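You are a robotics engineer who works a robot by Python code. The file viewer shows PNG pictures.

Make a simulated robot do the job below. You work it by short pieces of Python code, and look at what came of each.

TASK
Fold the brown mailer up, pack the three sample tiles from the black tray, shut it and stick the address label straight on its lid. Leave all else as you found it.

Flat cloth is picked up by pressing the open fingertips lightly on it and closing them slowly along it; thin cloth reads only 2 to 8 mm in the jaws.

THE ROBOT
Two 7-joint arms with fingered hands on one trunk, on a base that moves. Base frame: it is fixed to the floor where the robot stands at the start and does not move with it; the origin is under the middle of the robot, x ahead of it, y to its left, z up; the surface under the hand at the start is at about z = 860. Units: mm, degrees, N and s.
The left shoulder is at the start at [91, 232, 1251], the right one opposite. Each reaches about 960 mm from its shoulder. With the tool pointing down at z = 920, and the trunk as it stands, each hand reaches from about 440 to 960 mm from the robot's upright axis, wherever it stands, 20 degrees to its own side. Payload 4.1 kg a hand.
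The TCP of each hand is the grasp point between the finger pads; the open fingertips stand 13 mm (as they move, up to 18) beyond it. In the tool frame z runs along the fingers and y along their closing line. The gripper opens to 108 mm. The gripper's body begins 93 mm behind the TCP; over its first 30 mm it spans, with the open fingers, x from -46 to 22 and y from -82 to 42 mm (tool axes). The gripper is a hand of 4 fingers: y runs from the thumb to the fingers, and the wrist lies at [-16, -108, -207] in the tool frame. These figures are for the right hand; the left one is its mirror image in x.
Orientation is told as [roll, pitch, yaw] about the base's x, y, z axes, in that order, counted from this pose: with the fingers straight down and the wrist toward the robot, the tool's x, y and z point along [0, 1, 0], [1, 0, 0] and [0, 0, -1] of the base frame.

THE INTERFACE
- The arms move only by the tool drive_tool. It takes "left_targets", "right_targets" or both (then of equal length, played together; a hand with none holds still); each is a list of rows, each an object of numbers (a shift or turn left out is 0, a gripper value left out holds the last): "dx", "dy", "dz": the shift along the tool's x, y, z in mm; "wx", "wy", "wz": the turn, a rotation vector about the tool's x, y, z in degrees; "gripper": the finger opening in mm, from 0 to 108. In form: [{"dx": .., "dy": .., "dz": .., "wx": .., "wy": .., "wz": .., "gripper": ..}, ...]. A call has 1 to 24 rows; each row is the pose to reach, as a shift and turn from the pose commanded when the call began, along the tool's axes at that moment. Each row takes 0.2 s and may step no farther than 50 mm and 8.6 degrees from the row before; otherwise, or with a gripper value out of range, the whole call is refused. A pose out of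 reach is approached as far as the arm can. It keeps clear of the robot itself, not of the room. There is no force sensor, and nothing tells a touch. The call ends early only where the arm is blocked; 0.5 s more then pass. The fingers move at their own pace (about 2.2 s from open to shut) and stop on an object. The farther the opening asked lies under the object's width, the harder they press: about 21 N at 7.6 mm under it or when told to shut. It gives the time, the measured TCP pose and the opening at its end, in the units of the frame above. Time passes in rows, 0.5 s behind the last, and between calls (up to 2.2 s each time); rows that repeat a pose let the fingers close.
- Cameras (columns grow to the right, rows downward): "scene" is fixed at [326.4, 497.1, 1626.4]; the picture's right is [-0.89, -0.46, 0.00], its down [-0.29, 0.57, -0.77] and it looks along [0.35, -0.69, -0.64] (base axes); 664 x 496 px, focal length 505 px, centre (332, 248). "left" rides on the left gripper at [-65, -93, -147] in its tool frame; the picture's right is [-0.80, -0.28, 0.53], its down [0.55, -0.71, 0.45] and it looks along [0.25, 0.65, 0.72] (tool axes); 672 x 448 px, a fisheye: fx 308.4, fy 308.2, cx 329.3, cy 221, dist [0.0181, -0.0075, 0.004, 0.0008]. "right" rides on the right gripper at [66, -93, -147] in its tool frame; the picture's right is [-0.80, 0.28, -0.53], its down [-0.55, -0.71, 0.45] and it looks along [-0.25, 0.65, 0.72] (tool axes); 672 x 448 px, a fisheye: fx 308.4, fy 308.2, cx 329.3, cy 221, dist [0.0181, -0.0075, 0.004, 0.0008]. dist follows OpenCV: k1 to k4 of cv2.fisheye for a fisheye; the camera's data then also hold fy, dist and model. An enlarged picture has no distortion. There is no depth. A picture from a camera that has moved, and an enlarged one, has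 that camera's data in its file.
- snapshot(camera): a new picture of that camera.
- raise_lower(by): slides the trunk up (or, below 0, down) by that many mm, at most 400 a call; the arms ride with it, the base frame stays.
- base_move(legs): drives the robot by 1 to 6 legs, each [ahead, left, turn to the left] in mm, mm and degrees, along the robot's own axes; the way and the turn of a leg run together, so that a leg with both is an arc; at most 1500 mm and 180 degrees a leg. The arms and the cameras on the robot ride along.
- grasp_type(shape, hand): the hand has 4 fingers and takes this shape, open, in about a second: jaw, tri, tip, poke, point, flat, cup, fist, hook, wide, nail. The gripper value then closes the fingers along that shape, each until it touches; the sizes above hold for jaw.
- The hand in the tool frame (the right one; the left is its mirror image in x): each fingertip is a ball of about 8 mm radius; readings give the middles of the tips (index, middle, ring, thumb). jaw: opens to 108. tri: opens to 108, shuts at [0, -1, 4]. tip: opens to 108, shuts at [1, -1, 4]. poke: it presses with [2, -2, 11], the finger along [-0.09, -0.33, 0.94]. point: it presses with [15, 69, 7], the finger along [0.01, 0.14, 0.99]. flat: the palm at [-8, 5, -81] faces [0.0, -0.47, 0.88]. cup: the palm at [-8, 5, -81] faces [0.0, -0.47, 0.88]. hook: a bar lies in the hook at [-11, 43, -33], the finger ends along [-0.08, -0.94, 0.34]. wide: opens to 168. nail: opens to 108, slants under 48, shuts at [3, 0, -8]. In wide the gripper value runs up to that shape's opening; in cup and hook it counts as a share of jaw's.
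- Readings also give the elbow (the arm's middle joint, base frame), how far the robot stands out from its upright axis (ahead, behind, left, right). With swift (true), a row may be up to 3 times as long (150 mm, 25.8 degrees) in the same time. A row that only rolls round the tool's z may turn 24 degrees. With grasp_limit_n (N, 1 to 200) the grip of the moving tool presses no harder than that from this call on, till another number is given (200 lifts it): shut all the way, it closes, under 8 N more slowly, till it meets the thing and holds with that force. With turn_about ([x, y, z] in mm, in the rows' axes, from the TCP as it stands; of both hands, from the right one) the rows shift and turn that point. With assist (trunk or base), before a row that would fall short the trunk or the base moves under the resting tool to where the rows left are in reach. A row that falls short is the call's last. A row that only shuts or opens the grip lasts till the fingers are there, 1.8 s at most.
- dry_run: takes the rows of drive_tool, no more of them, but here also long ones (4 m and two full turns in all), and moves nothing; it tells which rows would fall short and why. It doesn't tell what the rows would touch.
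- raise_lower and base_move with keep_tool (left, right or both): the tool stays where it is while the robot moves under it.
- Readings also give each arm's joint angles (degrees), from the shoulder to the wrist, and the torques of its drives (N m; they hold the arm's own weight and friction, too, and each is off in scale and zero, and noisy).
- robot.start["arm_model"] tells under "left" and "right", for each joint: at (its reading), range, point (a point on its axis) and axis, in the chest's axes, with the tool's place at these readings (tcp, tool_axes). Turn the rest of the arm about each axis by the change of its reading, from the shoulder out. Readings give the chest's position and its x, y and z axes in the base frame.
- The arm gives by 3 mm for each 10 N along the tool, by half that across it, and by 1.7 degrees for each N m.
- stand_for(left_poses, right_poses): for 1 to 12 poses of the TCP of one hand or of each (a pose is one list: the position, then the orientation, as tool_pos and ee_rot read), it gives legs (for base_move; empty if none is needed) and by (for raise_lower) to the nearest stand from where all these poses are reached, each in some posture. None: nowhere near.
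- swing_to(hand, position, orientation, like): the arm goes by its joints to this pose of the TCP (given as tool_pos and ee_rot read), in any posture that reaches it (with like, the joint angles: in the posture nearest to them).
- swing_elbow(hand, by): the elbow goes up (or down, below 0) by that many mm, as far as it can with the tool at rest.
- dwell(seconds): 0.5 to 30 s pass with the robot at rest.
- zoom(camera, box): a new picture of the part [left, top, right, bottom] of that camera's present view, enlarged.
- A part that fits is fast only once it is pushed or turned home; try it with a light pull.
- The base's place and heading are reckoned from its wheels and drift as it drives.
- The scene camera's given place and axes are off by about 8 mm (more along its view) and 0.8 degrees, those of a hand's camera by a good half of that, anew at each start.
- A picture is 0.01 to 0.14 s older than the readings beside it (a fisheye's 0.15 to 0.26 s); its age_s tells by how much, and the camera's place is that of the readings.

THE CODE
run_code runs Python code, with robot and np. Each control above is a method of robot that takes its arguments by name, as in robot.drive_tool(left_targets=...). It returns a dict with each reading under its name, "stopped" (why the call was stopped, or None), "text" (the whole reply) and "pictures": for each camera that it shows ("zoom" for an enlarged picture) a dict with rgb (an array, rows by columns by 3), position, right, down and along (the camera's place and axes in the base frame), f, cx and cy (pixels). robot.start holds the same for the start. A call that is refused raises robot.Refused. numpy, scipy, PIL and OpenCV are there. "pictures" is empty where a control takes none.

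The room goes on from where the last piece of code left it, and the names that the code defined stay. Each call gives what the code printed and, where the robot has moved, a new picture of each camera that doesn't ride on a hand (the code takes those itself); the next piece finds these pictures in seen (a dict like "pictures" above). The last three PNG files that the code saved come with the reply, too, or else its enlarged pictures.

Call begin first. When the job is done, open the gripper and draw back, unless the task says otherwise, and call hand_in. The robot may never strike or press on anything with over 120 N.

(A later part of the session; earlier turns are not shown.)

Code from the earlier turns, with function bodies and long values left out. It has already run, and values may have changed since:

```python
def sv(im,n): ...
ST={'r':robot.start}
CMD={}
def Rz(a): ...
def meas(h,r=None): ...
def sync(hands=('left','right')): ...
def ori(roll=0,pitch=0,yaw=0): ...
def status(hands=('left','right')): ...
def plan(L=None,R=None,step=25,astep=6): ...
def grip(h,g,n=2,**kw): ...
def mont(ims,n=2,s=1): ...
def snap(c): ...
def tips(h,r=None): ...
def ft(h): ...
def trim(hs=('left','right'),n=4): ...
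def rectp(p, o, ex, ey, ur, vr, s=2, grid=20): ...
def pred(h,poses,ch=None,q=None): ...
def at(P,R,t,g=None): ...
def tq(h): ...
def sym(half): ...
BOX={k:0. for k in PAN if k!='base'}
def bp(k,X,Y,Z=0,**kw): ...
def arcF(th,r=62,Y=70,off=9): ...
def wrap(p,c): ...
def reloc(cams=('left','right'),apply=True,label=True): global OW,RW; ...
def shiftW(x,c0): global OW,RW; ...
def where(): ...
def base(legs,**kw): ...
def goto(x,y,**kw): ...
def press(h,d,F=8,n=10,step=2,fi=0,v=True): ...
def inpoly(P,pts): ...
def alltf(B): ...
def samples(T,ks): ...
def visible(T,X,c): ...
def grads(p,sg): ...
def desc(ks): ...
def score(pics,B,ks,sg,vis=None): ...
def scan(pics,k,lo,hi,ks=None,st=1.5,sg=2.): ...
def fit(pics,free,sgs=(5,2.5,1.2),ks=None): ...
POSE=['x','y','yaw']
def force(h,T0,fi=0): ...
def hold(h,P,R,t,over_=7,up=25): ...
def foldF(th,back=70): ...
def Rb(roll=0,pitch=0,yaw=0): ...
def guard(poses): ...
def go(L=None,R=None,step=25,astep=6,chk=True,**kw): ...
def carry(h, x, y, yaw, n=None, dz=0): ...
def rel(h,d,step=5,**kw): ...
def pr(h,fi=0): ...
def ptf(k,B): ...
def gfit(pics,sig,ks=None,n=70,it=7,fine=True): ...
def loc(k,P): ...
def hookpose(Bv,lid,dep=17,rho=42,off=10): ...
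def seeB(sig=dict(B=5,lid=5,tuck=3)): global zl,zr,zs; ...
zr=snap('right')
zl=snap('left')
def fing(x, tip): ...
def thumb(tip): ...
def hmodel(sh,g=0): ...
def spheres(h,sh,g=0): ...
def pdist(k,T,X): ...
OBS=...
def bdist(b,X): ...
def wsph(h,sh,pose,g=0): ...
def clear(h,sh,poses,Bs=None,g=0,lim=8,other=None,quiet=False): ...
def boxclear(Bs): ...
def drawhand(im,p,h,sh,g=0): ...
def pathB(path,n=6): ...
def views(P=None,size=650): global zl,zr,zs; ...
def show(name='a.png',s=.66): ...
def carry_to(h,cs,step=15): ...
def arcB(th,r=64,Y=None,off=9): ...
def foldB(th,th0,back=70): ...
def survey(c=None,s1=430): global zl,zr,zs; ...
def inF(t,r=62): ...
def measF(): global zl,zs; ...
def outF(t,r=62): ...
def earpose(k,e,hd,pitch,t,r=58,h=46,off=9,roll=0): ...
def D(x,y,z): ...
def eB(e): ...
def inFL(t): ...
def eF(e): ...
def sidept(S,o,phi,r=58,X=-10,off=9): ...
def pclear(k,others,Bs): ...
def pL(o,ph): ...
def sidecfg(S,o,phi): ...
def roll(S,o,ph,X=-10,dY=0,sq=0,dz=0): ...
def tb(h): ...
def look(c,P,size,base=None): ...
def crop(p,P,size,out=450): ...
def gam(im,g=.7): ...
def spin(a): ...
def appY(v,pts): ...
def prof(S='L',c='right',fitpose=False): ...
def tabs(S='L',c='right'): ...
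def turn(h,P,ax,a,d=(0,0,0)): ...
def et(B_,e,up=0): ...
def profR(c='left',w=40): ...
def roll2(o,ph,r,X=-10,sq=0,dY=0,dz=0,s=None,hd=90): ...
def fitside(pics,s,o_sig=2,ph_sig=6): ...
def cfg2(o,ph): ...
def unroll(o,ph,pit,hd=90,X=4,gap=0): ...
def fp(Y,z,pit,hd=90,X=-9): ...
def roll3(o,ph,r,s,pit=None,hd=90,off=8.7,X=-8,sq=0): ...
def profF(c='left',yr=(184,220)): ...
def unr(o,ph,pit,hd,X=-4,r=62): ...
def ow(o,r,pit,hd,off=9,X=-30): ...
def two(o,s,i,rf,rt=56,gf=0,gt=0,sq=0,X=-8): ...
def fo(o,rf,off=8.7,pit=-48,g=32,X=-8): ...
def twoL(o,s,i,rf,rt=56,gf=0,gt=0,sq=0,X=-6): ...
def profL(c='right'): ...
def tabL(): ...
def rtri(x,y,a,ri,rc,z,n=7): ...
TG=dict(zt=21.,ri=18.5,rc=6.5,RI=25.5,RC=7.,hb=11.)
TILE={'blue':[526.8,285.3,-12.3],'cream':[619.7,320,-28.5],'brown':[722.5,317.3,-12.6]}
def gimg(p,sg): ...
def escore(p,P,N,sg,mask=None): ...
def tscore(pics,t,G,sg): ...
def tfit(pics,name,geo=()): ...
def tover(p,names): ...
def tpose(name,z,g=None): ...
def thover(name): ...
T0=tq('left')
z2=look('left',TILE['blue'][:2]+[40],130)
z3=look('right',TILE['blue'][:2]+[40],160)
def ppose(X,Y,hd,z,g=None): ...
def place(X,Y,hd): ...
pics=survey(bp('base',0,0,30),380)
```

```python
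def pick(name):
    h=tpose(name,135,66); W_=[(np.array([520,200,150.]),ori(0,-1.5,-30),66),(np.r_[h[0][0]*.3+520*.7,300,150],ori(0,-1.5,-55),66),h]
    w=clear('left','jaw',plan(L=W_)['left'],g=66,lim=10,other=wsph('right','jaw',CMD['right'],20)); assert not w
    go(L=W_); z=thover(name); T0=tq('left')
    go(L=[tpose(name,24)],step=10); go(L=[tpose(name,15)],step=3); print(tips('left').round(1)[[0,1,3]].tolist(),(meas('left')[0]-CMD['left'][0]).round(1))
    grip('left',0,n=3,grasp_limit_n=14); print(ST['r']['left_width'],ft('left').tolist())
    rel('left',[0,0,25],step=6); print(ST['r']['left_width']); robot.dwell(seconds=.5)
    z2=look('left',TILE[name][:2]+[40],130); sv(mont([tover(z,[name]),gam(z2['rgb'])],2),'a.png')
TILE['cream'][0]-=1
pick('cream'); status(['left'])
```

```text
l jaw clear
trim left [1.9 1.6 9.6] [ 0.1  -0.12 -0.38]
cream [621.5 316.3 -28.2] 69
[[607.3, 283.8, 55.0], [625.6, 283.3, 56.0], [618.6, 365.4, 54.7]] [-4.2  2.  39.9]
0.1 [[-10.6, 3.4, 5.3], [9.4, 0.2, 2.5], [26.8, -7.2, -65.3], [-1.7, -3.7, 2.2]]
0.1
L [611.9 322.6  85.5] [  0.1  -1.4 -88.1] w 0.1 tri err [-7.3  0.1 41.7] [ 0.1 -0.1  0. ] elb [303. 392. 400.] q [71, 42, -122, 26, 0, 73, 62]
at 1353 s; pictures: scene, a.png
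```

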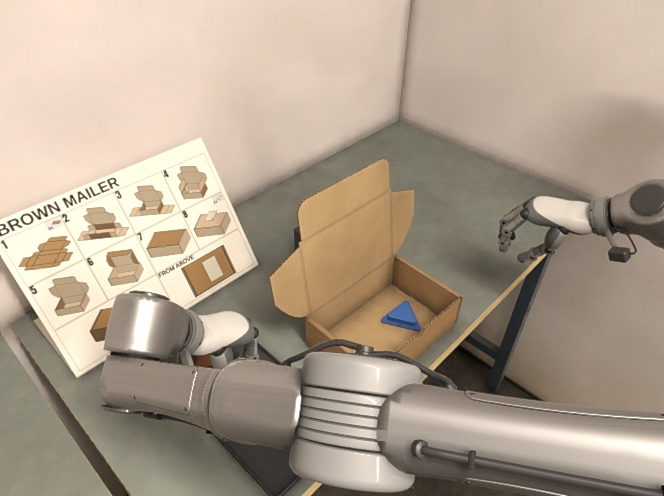

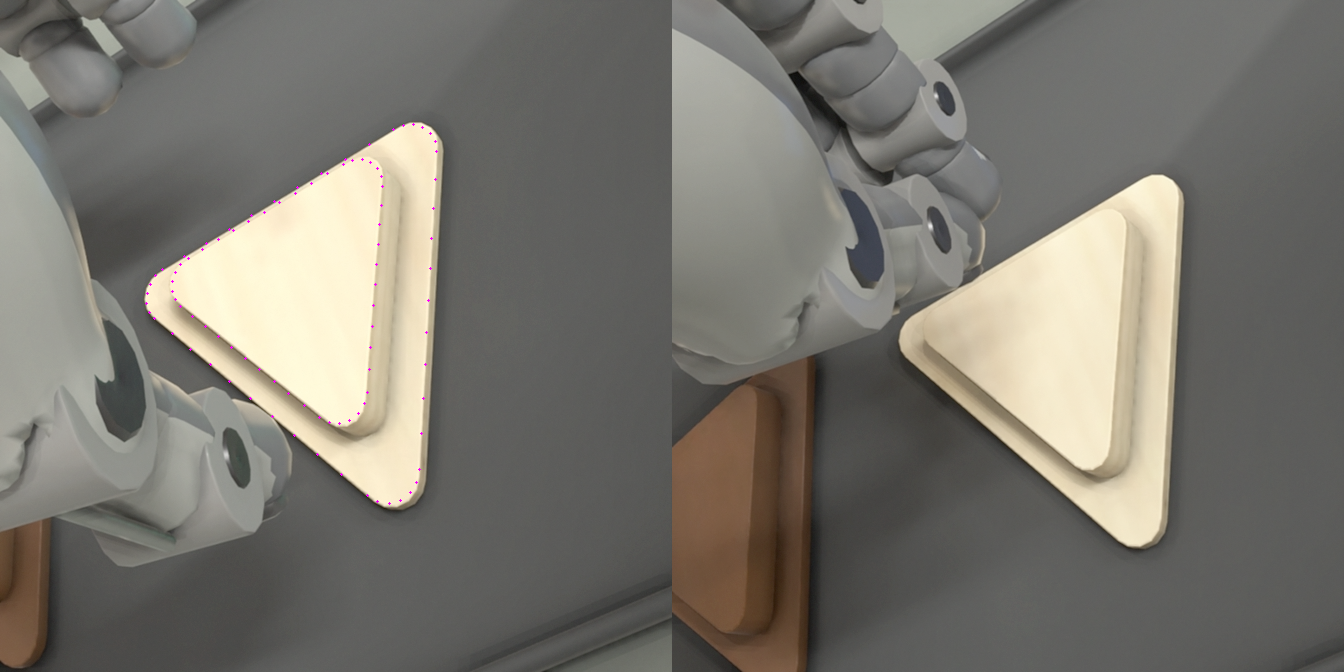

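```python
print(ST['r']['text'][:600]); sync(['left'])
go(L=[(CMD['left'][0]+[-60,-10,60],ori(0,-1.5,-70),66)]); status()
go(R=[(np.array([380,-250,190.]),ori(0,-20,0))],chk=False); status(['right'])
goto(-50,100); trim('left'); status(); print(OBS['table'])
robot.dwell(seconds=.5); z=look('left',[670,320,15],260); B1={k:list(v) for k,v in TILE.items()}
tfit([z],'cream'); tfit([z],'brown'); print(B1)
for n in ('cream','brown'): pred('left',[tpose(n,15)])
pred('left',[ppose(-19,1,-60,14),ppose(2,62,0,14),ppose(2,62,0,128)])
sv(tover(z,['cream','brown']),'a.png')
```

```text
time: 1352.2
left_tool_pos: [680.7, 137.7, 945.5]
left_ee_rot: [0.1, -1.4, -104.9]
left_width: 0.1
left_shape: tri
left_fingertips: [[-9.2, 4.7, 5.2], [9.3, -1.3, 2.6], [26.8, -5.5, -70.0], [-1.7, -3.7, 2.2]]
left_joint angles: [70.7, 41.9, -121.9, 25.5, -0.2, 73.3, 62.0]
left_joint torques: [33.28, 6.69, 0.98, -2.89, 0.73, 0.94, -0.06]
left_elbow: [404.8, 293.8, 1259.9]
right_tool_pos: [354.7, -279.6, 1030.6]
right_ee_rot: [0.1, -20.2, -6.6]
right_width: 18.8
right_shape: jaw
right_fingertips: [[7.9, 17.5, 3.6], [-10.3, 18.0, 3.8], [-28.2, 17.8, 0.4], [-0.9, -18.4, 2.5]]
right_joint angles: [
L [551.1 313.8 145. ] [  0.1  -1.6 -69.9] w 65.4 tri err [-0.8  1.2 -0.5] [-0.1 -0.1  0.1] elb [235. 498. 515.] q [81, 67, -117, 74, -12, 40, 83]
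R [ 420.3 -170.8  170.5] [  0.1 -20.2  10.2] w 18.8 jaw err [ 0.3 -0.8  0.5] [ 0.1 -0.2  0.2] elb [ 257. -505.  507.] q [82, 62, -125, 136, -12, -72, 125]
R [ 378.5 -249.   187.3] [  0.3 -20.2  -0.4] w 18.8 jaw err [-1.5  1.  -2.7] [ 0.3 -0.2 -0.3] elb [ 235. -522.  564.] q [92, 67, -146, 144, -17, -80, 139]
None robot [-48.6  99.    0.4] [728.0, 289.0, 592.0, 587.0]
trim left [ 0.2  0.7 -0.6] [-0.02  0.05 -0.  ]
L [624.5 429.5 146.8] [  0.1  -1.6 -69.9] w 65.4 tri err [1.2 1.7 0.1] [-0.  0. -0.] elb [309. 612. 516.] q [80, 66, -116, 74, -12, 40, 83]
R [ 449.7 -135.2  188.2] [  0.2 -20.2  -0.2] w 18.8 jaw err [-0.  -0.3 -0.2] [0.  0.1 0. ] elb [ 306. -403.  564.] q [93, 67, -146, 144, -17, -80, 139]
([436, -700, -25], [1090, 900, 0])
cream [620.4 317.9 -28.3] 77
brown [724.1 316.8 -16.2] 60
{'blue': [np.float64(523.742970352074), np.float64(286.1914629637929), np.float64(-14.018301851374448)], 'cream': [np.float64(621.4726322385103), np.float64(316.32445305840264), np.float64(-28.17053663311009)], 'brown': [np.float64(727.4618229135232), np.float64(318.23459850099897), np.float64(-15.969813745765238)]}
l [618. 324.  19.] [  0.  -1. -88.] e 0.0 q [61, 46, -92, 53, -35, 52, 80] m 51 elb [347. 540. 367.] wr [631. 438. 223.]
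l [721. 322.  19.] [ -0.  -1. -76.] e 0.6 q [69, 25, -147, 17, 31, 62, 70] m 0 elb [389. 419. 343.] wr [708. 436. 223.]
l [522.  44.  18.] [  0.  -1. -61.] e 0.0 q [62, 32, -93, 99, 35, -35, 43] m 45 elb [375. 456. 334.] wr [481. 151. 222.]
l [543. 100.  18.] [ 0. -1. -1.] e 0.0 q [30, 13, -56, 97, -3, -83, 64] m 32 elb [236. 387. 153.] wr [430. 119. 222.]
l [543. 100. 132.] [ 0. -1. -1.] e 0.0 q [40, 18, -56, 110, 9, -98, 68] m 17 elb [298. 402. 204.] wr [430. 119. 336.]
at 1361 s; pictures: scene, a.png
```

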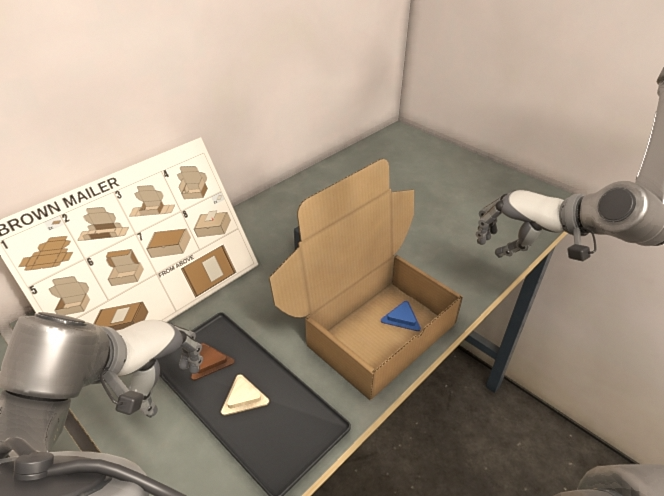

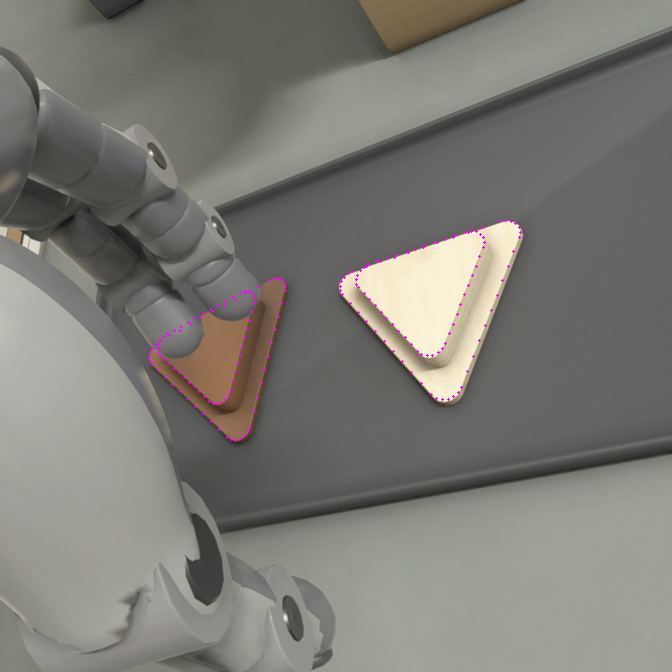

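```python
def pick(name):
    pred('left',[tpose(name,15)])
    z=thover(name)
    go(L=[tpose(name,24)],step=10); go(L=[tpose(name,15)],step=3); e=meas('left')[0]-CMD['left'][0]; print(tips('left').round(1)[[0,1,3]].tolist(),e.round(1))
    assert np.linalg.norm(e)<4
    grip('left',0,n=3,grasp_limit_n=14); print(ST['r']['left_width'],ft('left').tolist())
    rel('left',[0,0,25],step=6); print(ST['r']['left_width']); robot.dwell(seconds=.5)
    z2=look('left',TILE[name][:2]+[40],130); sv(mont([tover(z,[name]),gam(z2['rgb'])],2),'b.png')
    return 46<ST['r']['left_width']<54
def place(X,Y,hd,go_=57):
    oth=wsph('right','jaw',CMD['right'],20)
    up=(np.r_[CMD['left'][0][:2],135],CMD['left'][1]); mid=(np.array([540,290,135.]),ori(0,-1.5,(hd-70)/2))
    W_=[up,mid,ppose(X,Y,hd,125),ppose(X,Y,hd,26)]
    w=clear('left','jaw',plan(L=W_)['left'],g=56,lim=10,other=oth)
    if min([v[0] for k,v in w.items() if k[0] not in('tray','table','base')]+[99])<4: return False
    go(L=W_[:3],step=20,astep=5); print('w',ST['r']['left_width']); go(L=W_[3:],step=14)
    T0=tq('left')
    for zz in (17,14.5,13.3):
        go(L=[ppose(X,Y,hd,zz)],step=4); e=meas('left')[0]-CMD['left'][0]; print(zz,tips('left')[[0,1,3],2].round(1),e.round(1),force('left',T0).round(1))
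    grip('left',go_,n=2); go(L=[CMD['left'][0]+[0,0,20]],step=7); go(L=[CMD['left'][0]+[0,0,105]],step=25); return True
def boxsync():
    global pics
    pics=survey(bp('base',0,0,40),420); B_=dict(BOX)
    gfit([zr,zl,snap('left'),snap('right')],dict(x=3,y=3,yaw=1.5)); d=np.array([B_[k]-BOX[k] for k in POSE]); print('drift',d.round(1))
    return d,B_
d,B_=boxsync()
if pick('cream'):
    print(place(-19,1,-60))
pics=survey(bp('base',0,0,30),380); show()
```

```text
fit {'x': 540.8, 'y': 36.8, 'yaw': -0.8} 2002
drift [ 3.3  3.  -0.3]
l [618. 324.  19.] [  0.  -1. -88.] e 0.0 q [61, 46, -92, 53, -35, 52, 80] m 51 elb [347. 540. 367.] wr [631. 438. 223.]
trim left [ 0.9 -1.5 -1. ] [-0.    0.1   0.25]
cream [621.2 318.2 -28.2] 65
[[610.8, 284.6, 16.6], [628.5, 285.4, 16.5], [620.8, 367.0, 15.5]] [-0.4  1.7  0.9]
49.4 [[-8.8, 31.3, 4.2], [9.2, 32.0, 3.9], [27.0, -7.0, -64.5], [2.9, -34.0, 2.7]]
47.8
l jaw clear
w 47.8
17 [17.1 17.7 16.9] [ 0.9  0.3 -0.2] [ 1.  -1.6 -0.5]
14.5 [16.3 16.9 16.3] [-1.2 -1.1  1.6] [-2.4  1.9  4.2]
13.3 [15.6 15.5 15.6] [-0.5 -0.3  2.1] [ 0.2 -0.3  6.3]
True
at 1386 s; pictures: scene, b.png, a.png
```

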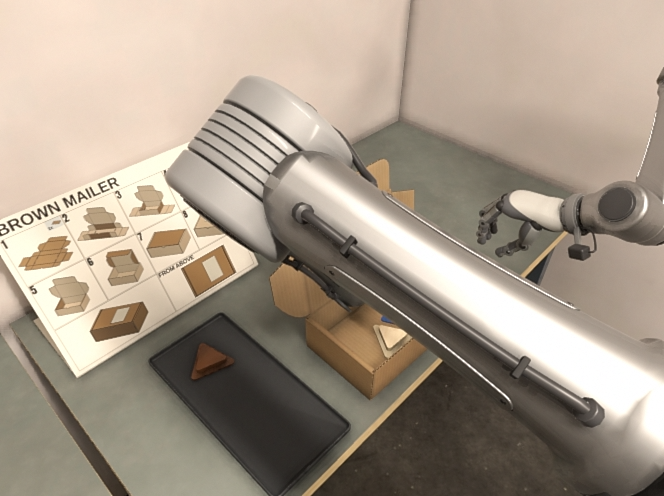

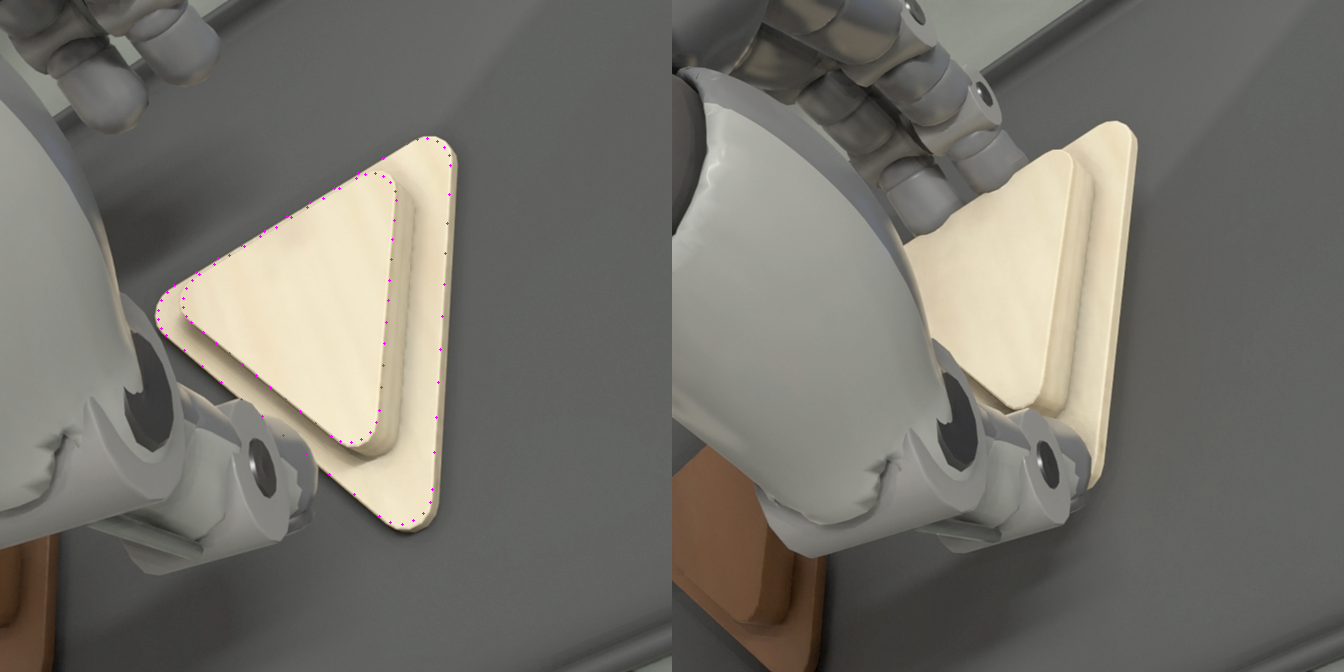

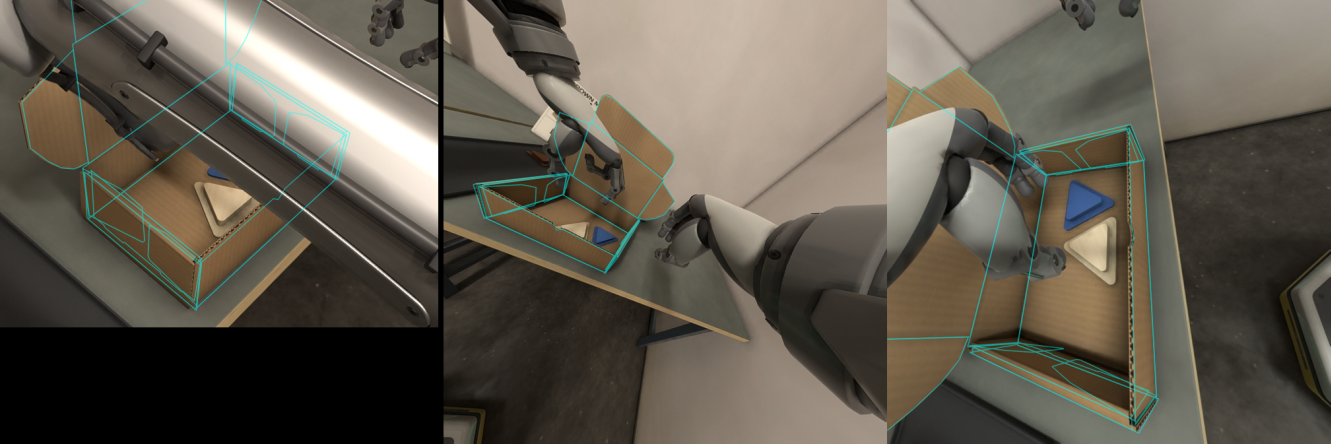

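```python
W_=[(np.array([520,200,150.]),ori(0,-1.5,-60),66),(np.array([600,330,140.]),ori(0,-1.5,-75),66)]
w=clear('left','jaw',plan(L=W_)['left'],g=66,lim=10); assert not w
go(L=W_); goto(12,100); trim('left')
assert pick('brown')
go(L=[(np.array([700,340,135.]),CMD['left'][1])],step=15); go(L=[(np.array([620,340,140.]),CMD['left'][1])],step=15)
goto(-85,70); trim('left'); print(ST['r']['left_width'])
d,B_=boxsync(); shiftW(np.r_[[544.1-BOX['x'],39.8-BOX['y']],-1.1-BOX['yaw']]*.8,np.array([BOX['x'],BOX['y'],0])); d,B_=boxsync()
zb=look('right',bp('base',0,-20,10),260); sv(gam(rectp(zb,bp('base',0,0,5),-D(0,1,0),-D(1,0,0),(-125,125),(-85,85),s=3,grid=20)),'a.png'); pred('left',[ppose(2,63,0,125),ppose(2,63,0,14)])
```

```text
l jaw clear
None robot [12.1 99.1  0.3] [704.0, 289.0, 568.0, 588.0]
trim left [ 0.9 -0.3 -0.2] [-0.02  0.07 -0.  ]
l [721. 322.  19.] [ -0.  -1. -76.] e 0.0 q [63, 43, -95, 47, -29, 47, 86] m 45 elb [418. 522. 366.] wr [709. 437. 223.]
trim left [ 1.  -0.8  0.1] [ 0.1  -0.21  0.14]
brown [724.4 316.2 -15.6] 64
[[721.3, 279.8, 17.1], [737.9, 285.4, 16.4], [712.8, 362.2, 15.9]] [-1.9  0.   0.8]
49.9 [[-9.7, 31.9, 5.3], [9.7, 34.8, 3.7], [26.2, -6.7, -64.0], [2.8, -34.7, 3.3]]
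50.1
None robot [-81.2  74.5  -0. ] [663.0, 289.0, 591.0, 589.0]
trim left [-0.4  0.4 -0.4] [ 0.04  0.04 -0.03]
0.0
fit {'x': 542.2, 'y': 35.2, 'yaw': -0.9} 2155
drift [-1.3  1.6  0.1]
fit {'x': 543.7, 'y': 38.9, 'yaw': -1.1} 2153
drift [-1.5 -3.7  0.2]
l [543. 100. 129.] [-0. -1. -1.] e 0.0 q [47, 25, -59, 109, 16, -93, 73] m 22 elb [295. 416. 239.] wr [429. 119. 333.]
l [543. 100.  18.] [-0. -1. -1.] e 0.0 q [33, 17, -55, 96, 2, -81, 64] m 34 elb [225. 382. 163.] wr [429. 119. 222.]
at 1413 s; pictures: scene, b.png, a.png
```

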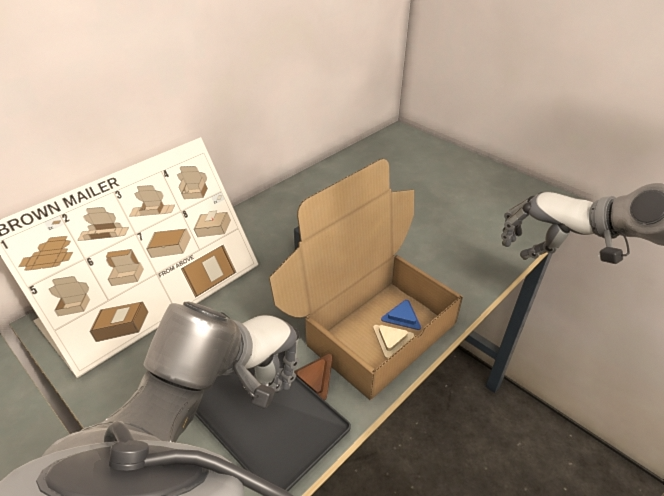

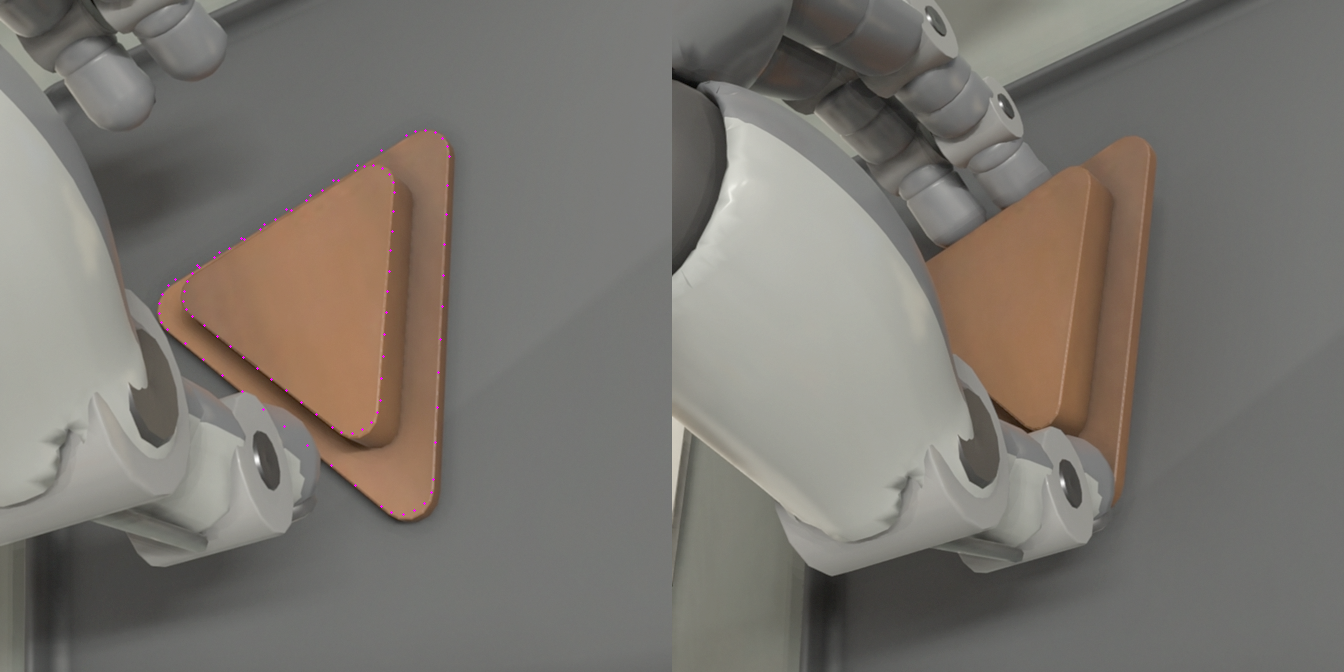

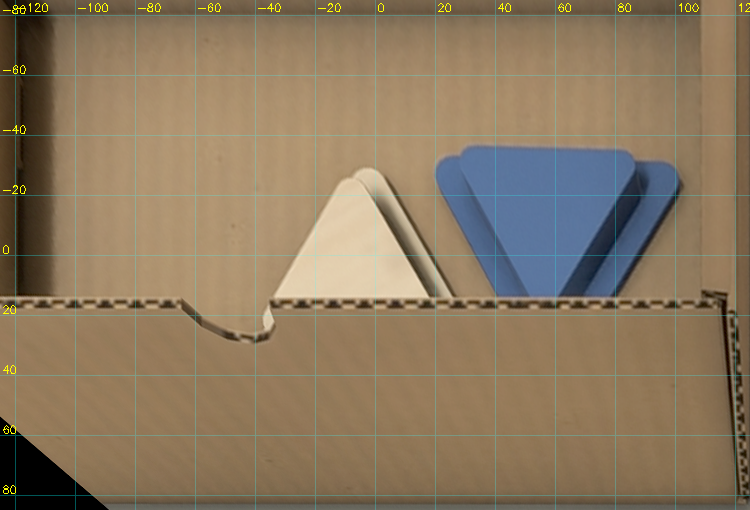

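```python
go(L=[(np.array([545,330,130.]),ori(0,-5,-50),66)]); robot.dwell(seconds=.5)
P=[570,225,10]; a=look('left',P,200); b=look('scene',P,220); c=look('right',P,200)
ims=[gam(rectp(p,[0,0,12],[0,-1,0],[-1,0,0],(-290,-160),(-640,-500),s=3.3,grid=20)) for p in (a,b)]
sv(mont([gam(a['rgb']),gam(b['rgb'])],2),'a.png'); sv(mont(ims,2),'b.png'); print(a['position'])
```

```text
[427.79680644 371.15378358 275.11014435]
at 1415 s; pictures: scene, a.png, b.png
```

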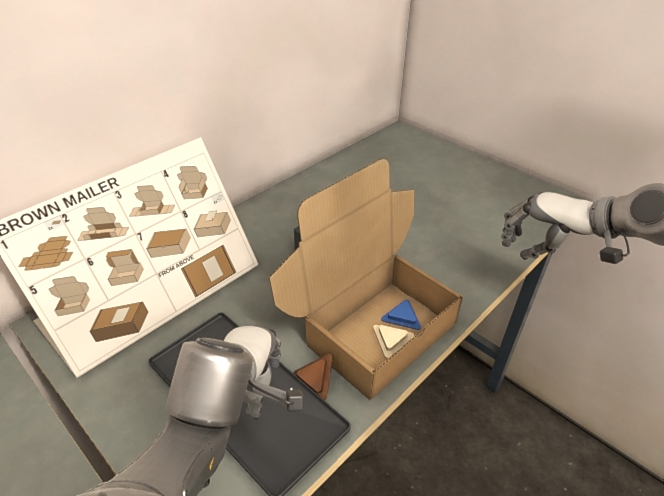

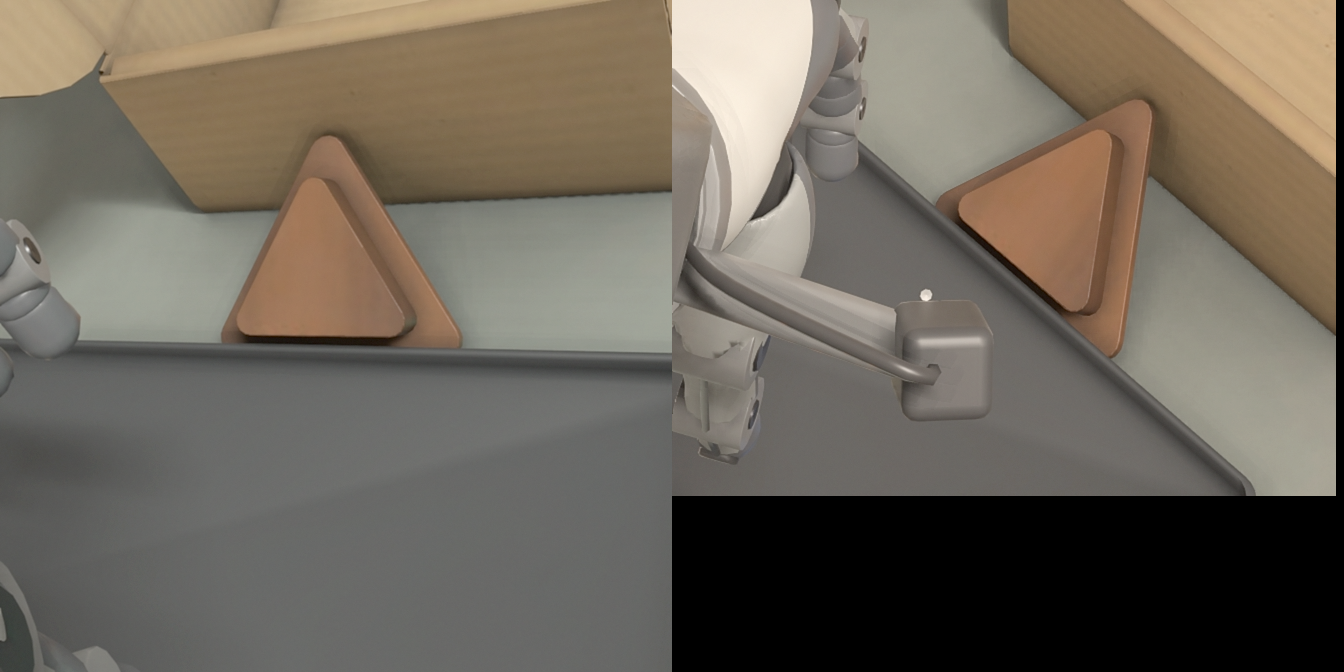

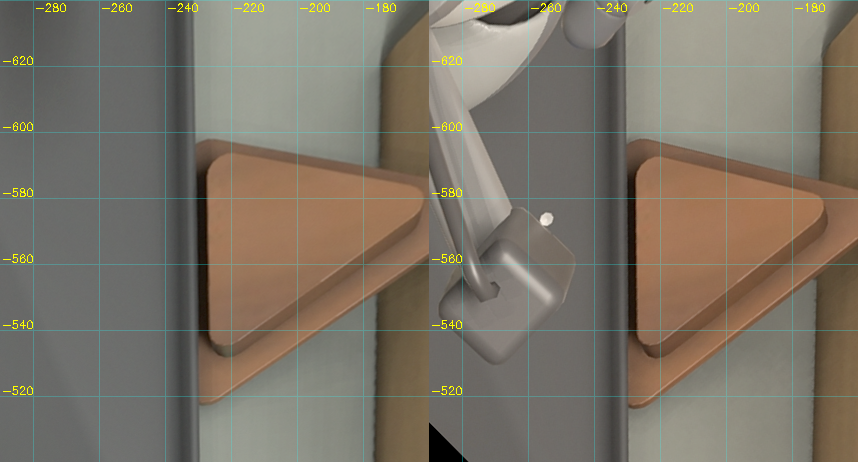

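```python
pr_=at(bp('base',-81.3,-15,42),Rb(0,0,0),(0,0,4),45)
W_=[(pr_[0]+[0,0,80],pr_[1],45),pr_]
w=clear('right','jaw',plan(R=W_)['right'],g=45,lim=8,other=wsph('left','jaw',CMD['left'],66)); assert not w
go(R=W_,chk=False); grip('right',0,n=3); tb('right')
for dy in (4,3,2,2,2,3):
    go(R=[CMD['right'][0]+[0,-dy,0]],step=1,chk=False)
BOX['y']-=16
carry_to('right',[(BOX['x'],-45,BOX['yaw'])],step=10)
pics=survey(bp('base',0,0,50),450); gfit(pics,dict(x=3,y=4,yaw=3,F=2,B=1.5,lid=2))
P=[560,200,10]; a=look('left',P,200); b=look('scene',P,420)
sv(mont([gam(a['rgb']),gam(b['rgb'])],2),'a.png'); sv(gam(rectp(a,[0,0,15],[0,-1,0],[-1,0,0],(-270,-130),(-630,-490),s=3.3,grid=20)),'b.png')
```

```text
r jaw clear
r tips in box [[-77.0, -5.6, 42.2], [-76.7, -24.2, 42.2], [-77.2, -41.9, 46.2], [-90.3, -13.9, 43.3]] w 0.0 e [-2.3  0.6  0.4]
fit {'x': 544.5, 'y': -47.8, 'yaw': -4.2, 'F': 92.6, 'B': 85.2, 'lid': -2.0} 1392
at 1431 s; pictures: scene, a.png, b.png
```

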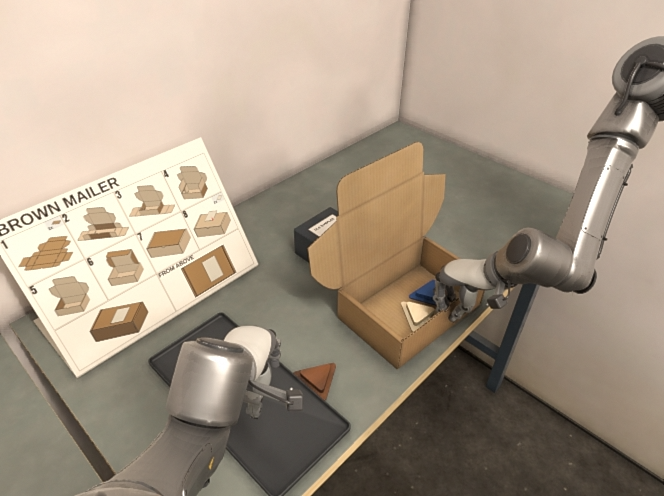

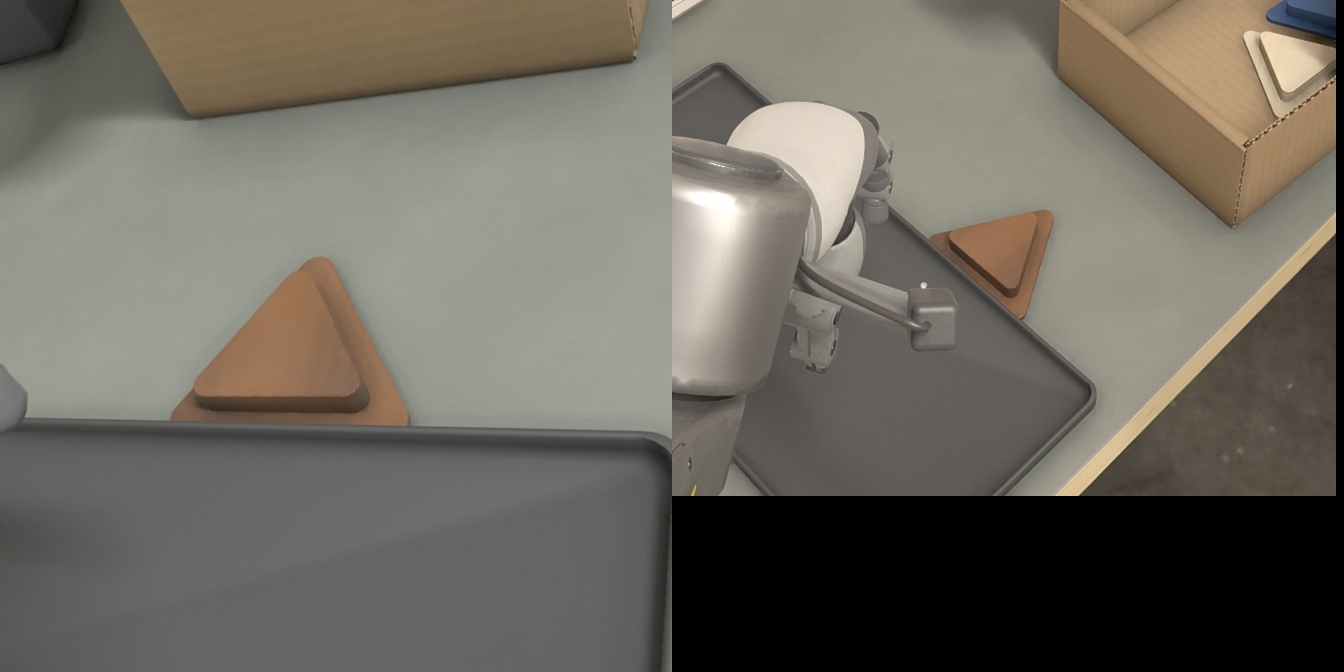

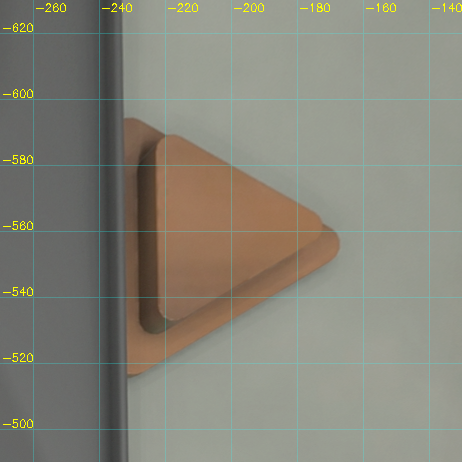

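```python
TG['zt']=15.; TILE['brown']=[561,204,-90]; tfit([a],'brown')
x,y,_=TILE['brown']; Rt=ori(0,-1.5,-30); tt=(1,0,3.8)
go(L=[at([x,y+20,90],Rt,tt,8),at([x,y,32],Rt,tt,8)],step=15); T0=tq('left')
go(L=[at([x,y,20],Rt,tt)],step=3); print(tips('left')[[0,1,3]].round(1).tolist(),force('left',T0).round(1))
rel('left',[0,-42,0],step=5); rel('left',[0,0,45],step=8)
TILE['brown'][1]-=40
robot.dwell(seconds=.5); z=look('left',TILE['brown'][:2]+[12],150); tfit([z],'brown'); tfit([z],'brown')
sv(tover(z,['brown']),'a.png')
```

```text
brown [561.2 204.2 -88.8] 55
[[566.1, 186.5, 25.2], [575.1, 202.1, 25.0], [550.4, 204.6, 25.6]] [-1.4  1.6 10.1]
brown [561.8 170.4 -90.2] 30
brown [561.8 170.4 -90.2] 30
at 1439 s; pictures: scene, a.png
```

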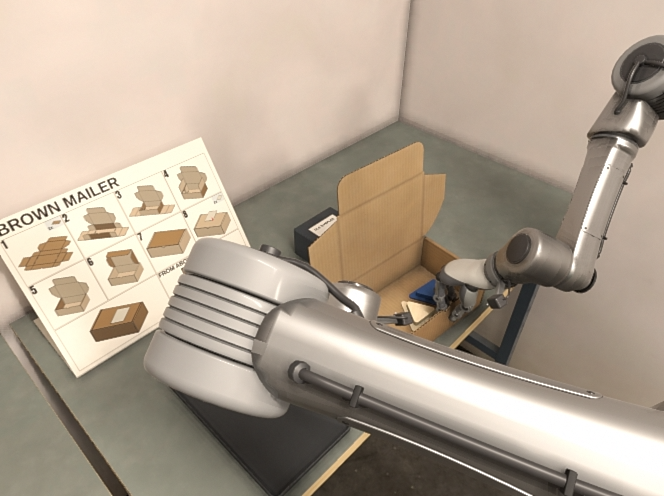

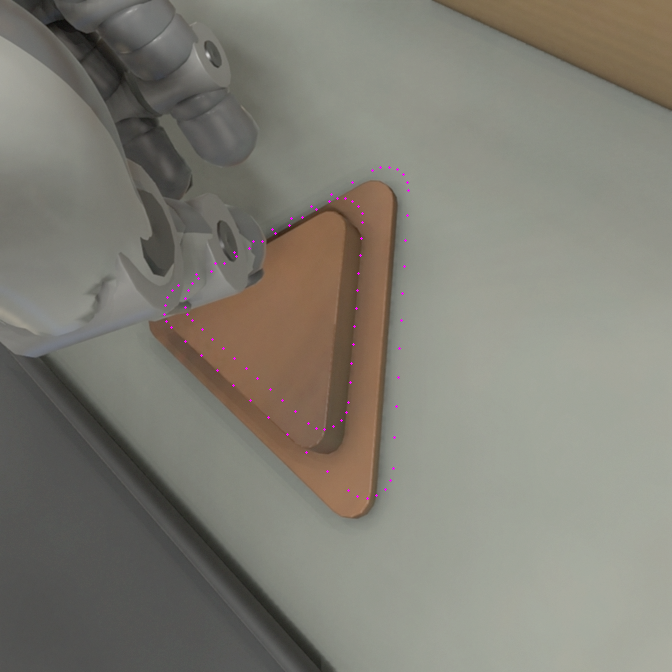

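```python
go(R=[turn('right',bp('base',-81.3,0,0),D(0,-1,0),5,D(0,0,-2))],step=3,astep=2,chk=False)
grip('right',45,n=2); go(R=[CMD['right'][0]+[0,0,90]],chk=False); go(R=[(np.array([410,-230,180.]),ori(0,-20,0))],chk=False); status(['right'])
TG['zt']=16.; TILE['brown']=[560,177,-90]
def tcoarse(pics,name,R=9):
    x,y,a=TILE[name]; C=[(x+i,y+j,a+k) for i in range(-R,R+1,2) for j in range(-R,R+1,2) for k in(-6,0,6)]
    TILE[name]=list(max(C,key=lambda t:tscore(pics,t,TG,4)))
h=tpose('brown',62,66); go(L=[h]); trim('left'); robot.dwell(seconds=.5)
z=look('left',TILE['brown'][:2]+[12],130); tcoarse([z],'brown'); tfit([z],'brown')
clear('left','jaw',[tpose('brown',13,66)],lim=12)
pics=survey(bp('base',0,0,40),420); gfit(pics,dict(x=3,y=3,yaw=2,F=2,B=1.5)); sv(tover(z,['brown']),'a.png'); pred('left',[ppose(2,63,0,125),ppose(2,63,0,14)])
```

```text
R [ 411.1 -229.7  180.7] [  0.2 -19.8  -0.1] w 41.8 jaw err [1.1 0.3 0.7] [ 0.2  0.2 -0. ] elb [ 156. -508.  532.] q [70, 86, -124, 139, -24, -64, 125]
trim left [-0.1 -1.4 -0.3] [ 0.09 -0.05  0.11]
brown [561.9 177.  -91. ] 55
l jaw table/t3 5@0; table/i3 6@0; table/m3 6@0; table/r3 10@0
fit {'x': 541.4, 'y': -47.8, 'yaw': -4.6, 'F': 93.3, 'B': 85.1} 1539
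l [544.  14. 129.] [ 0. -1. -5.] e 0.0 q [55, 18, -69, 99, 19, -88, 80] m 27 elb [327. 358. 284.] wr [432.  39. 333.]
l [544.  14.  18.] [ 0. -1. -5.] e 0.0 q [37, 7, -59, 84, 0, -77, 65] m 30 elb [238. 313. 185.] wr [432.  39. 222.]
at 1451 s; pictures: scene, a.png
```

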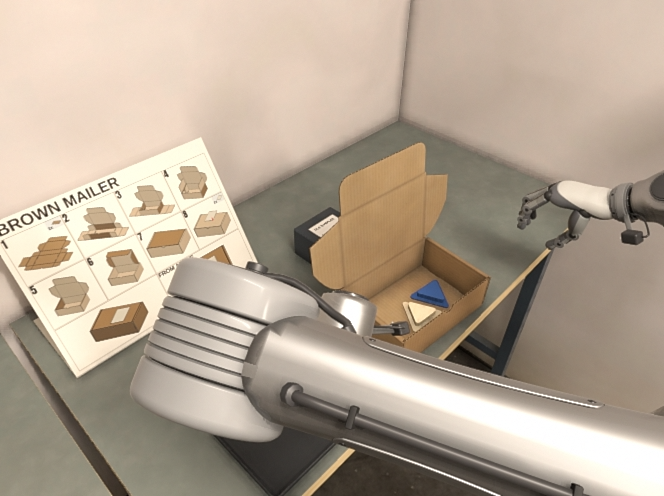

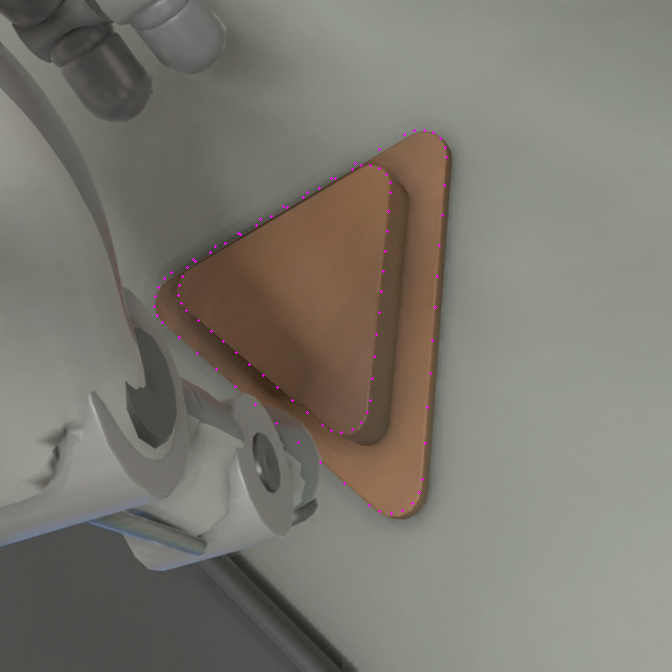

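```python
name='brown'
go(L=[tpose(name,22)],step=10); go(L=[tpose(name,13.3)],step=3); e=meas('left')[0]-CMD['left'][0]; print(tips('left').round(1)[[0,1,3]].tolist(),e.round(1))
grip('left',0,n=3,grasp_limit_n=14); print(ST['r']['left_width'],ft('left').tolist())
robot.dwell(seconds=.5); z2=look('left',TILE[name][:2]+[12],130); tfit([z2],name)
x,y,a=TILE[name]; u=Rz(a+240)[:2,0]; n_=Rz(a+330)[:2,0]
for t in tips('left')[[0,1,3]]: print(((t[:2]-[x,y])@u).round(1),((t[:2]-[x,y])@n_).round(1),t[2].round(1))
sv(tover(z2,[name]),'a.png')
```

```text
[[587.5, 148.9, 15.1], [596.5, 164.4, 14.2], [523.0, 202.9, 13.2]] [ 1.  -0.6  0. ]
44.6 [[-8.9, 27.8, 4.2], [8.9, 27.9, 4.0], [27.0, -6.0, -69.8], [3.2, -32.7, 2.6]]
brown [562.  174.6 -90.3] 38
-18.8 10.3 14.4
-19.1 -7.5 14.6
41.6 -2.5 14.7
at 1457 s; pictures: scene, a.png
```

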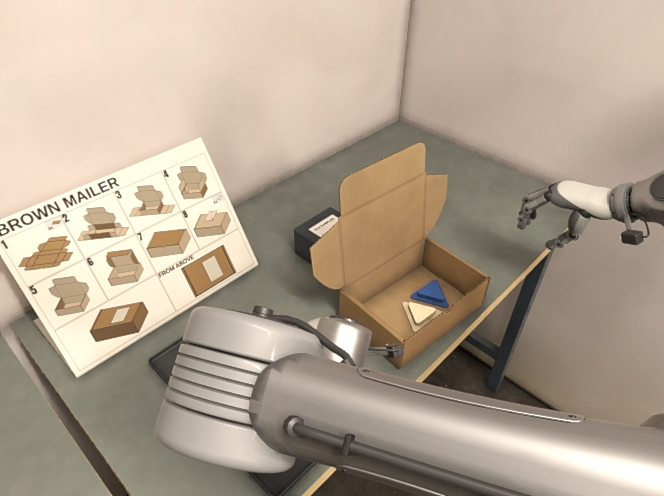

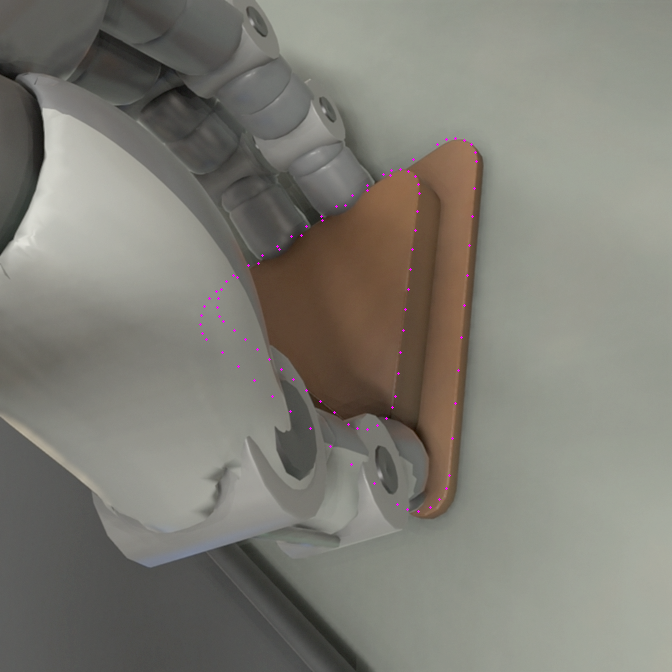

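```python
rel('left',[0,0,20],step=7); w_=ST['r']['left_width']; print(w_)
assert 42<w_<52
X,Y,hd=2,63,0
W_=[(np.r_[CMD['left'][0][:2],122],Rb(0,-1.5,-12)),ppose(X,Y,hd,118),ppose(X,Y,hd,26)]
w=clear('left','jaw',plan(L=W_)['left'],g=50,lim=8,other=wsph('right','jaw',CMD['right'],40))
assert min([v[0] for k,v in w.items() if k[0] not in('tray','table','base')]+[99])>3
go(L=W_,step=20,astep=5); print('w',ST['r']['left_width']); T0=tq('left')
for zz in (17,14.5):
    go(L=[ppose(X,Y,hd,zz)],step=4); e=meas('left')[0]-CMD['left'][0]; print(zz,tips('left')[[0,1,3],2].round(1),e.round(1),force('left',T0).round(1))
grip('left',58,n=2); go(L=[CMD['left'][0]+[0,0,20]],step=7); go(L=[CMD['left'][0]+[0,0,110]],step=25)
go(L=[(np.array([480,150,170.]),ori(0,-10,-20))])
pics=survey(bp('base',0,0,30),380); gfit(pics,dict(x=2,y=2,yaw=1.5,F=2,B=1.5,lid=2)); sv(mont([gam(p['rgb']) for p in pics],3,.66),'a.png')
```

```text
44.5
l jaw clear
w 0.0
17 [16.5 18.2 18.2] [-1.9 -2.1 -0.7] [ 1.2 -1.  -2. ]
14.5 [13.6 15.3 15.3] [-0.7 -0.7 -1.1] [ 1.2 -0.1 -1.5]
fit {'x': 541.6, 'y': -50.2, 'yaw': -4.2, 'F': 91.5, 'B': 83.5, 'lid': 0.7} 1406
at 1471 s; pictures: scene, a.png
```

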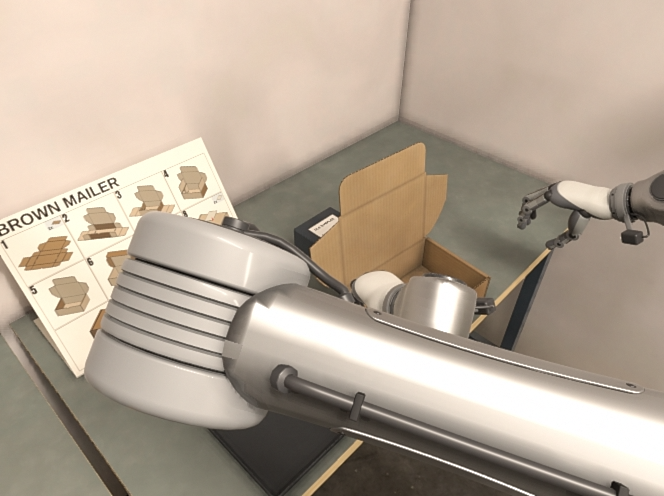

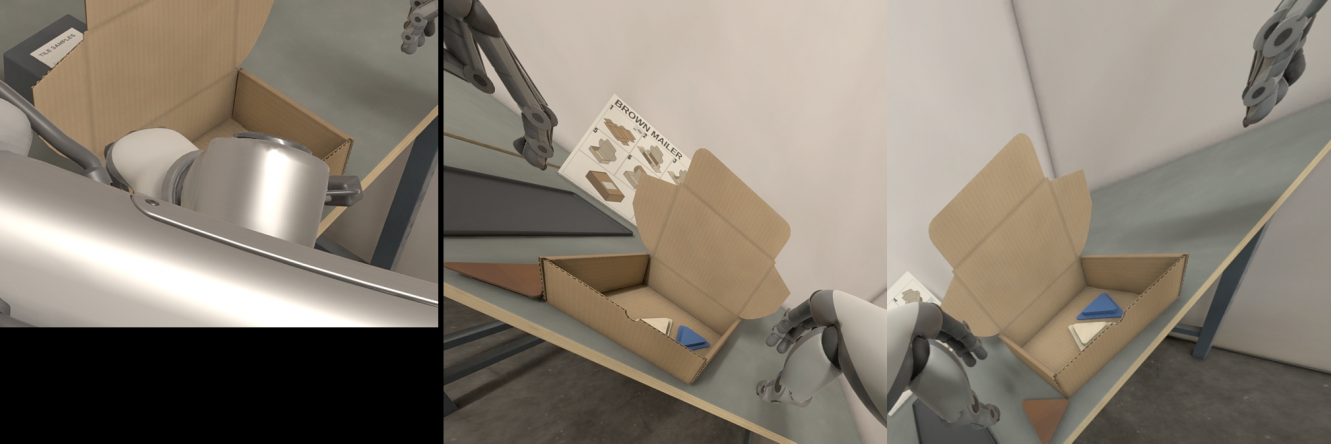

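```python
go(L=[(np.array([470,210,130.]),ori(0,-3,-30),90)]); robot.dwell(seconds=.5)
P=[475,130,14]; a=look('left',P,170); c=look('right',P,200); b=look('scene',P,220)
ims=[gam(rectp(p,[0,0,14.5],[0,-1,0],[-1,0,0],(-200,-60),(-560,-410),s=3.1,grid=20)) for p in (a,c,b)]
sv(mont([gam(a['rgb']),gam(c['rgb'])],2),'a.png'); sv(mont(ims,3),'b.png'); print(a['position'])
```

```text
[349.78760107 209.45018213 278.0472019 ]
at 1473 s; pictures: scene, a.png, b.png
```

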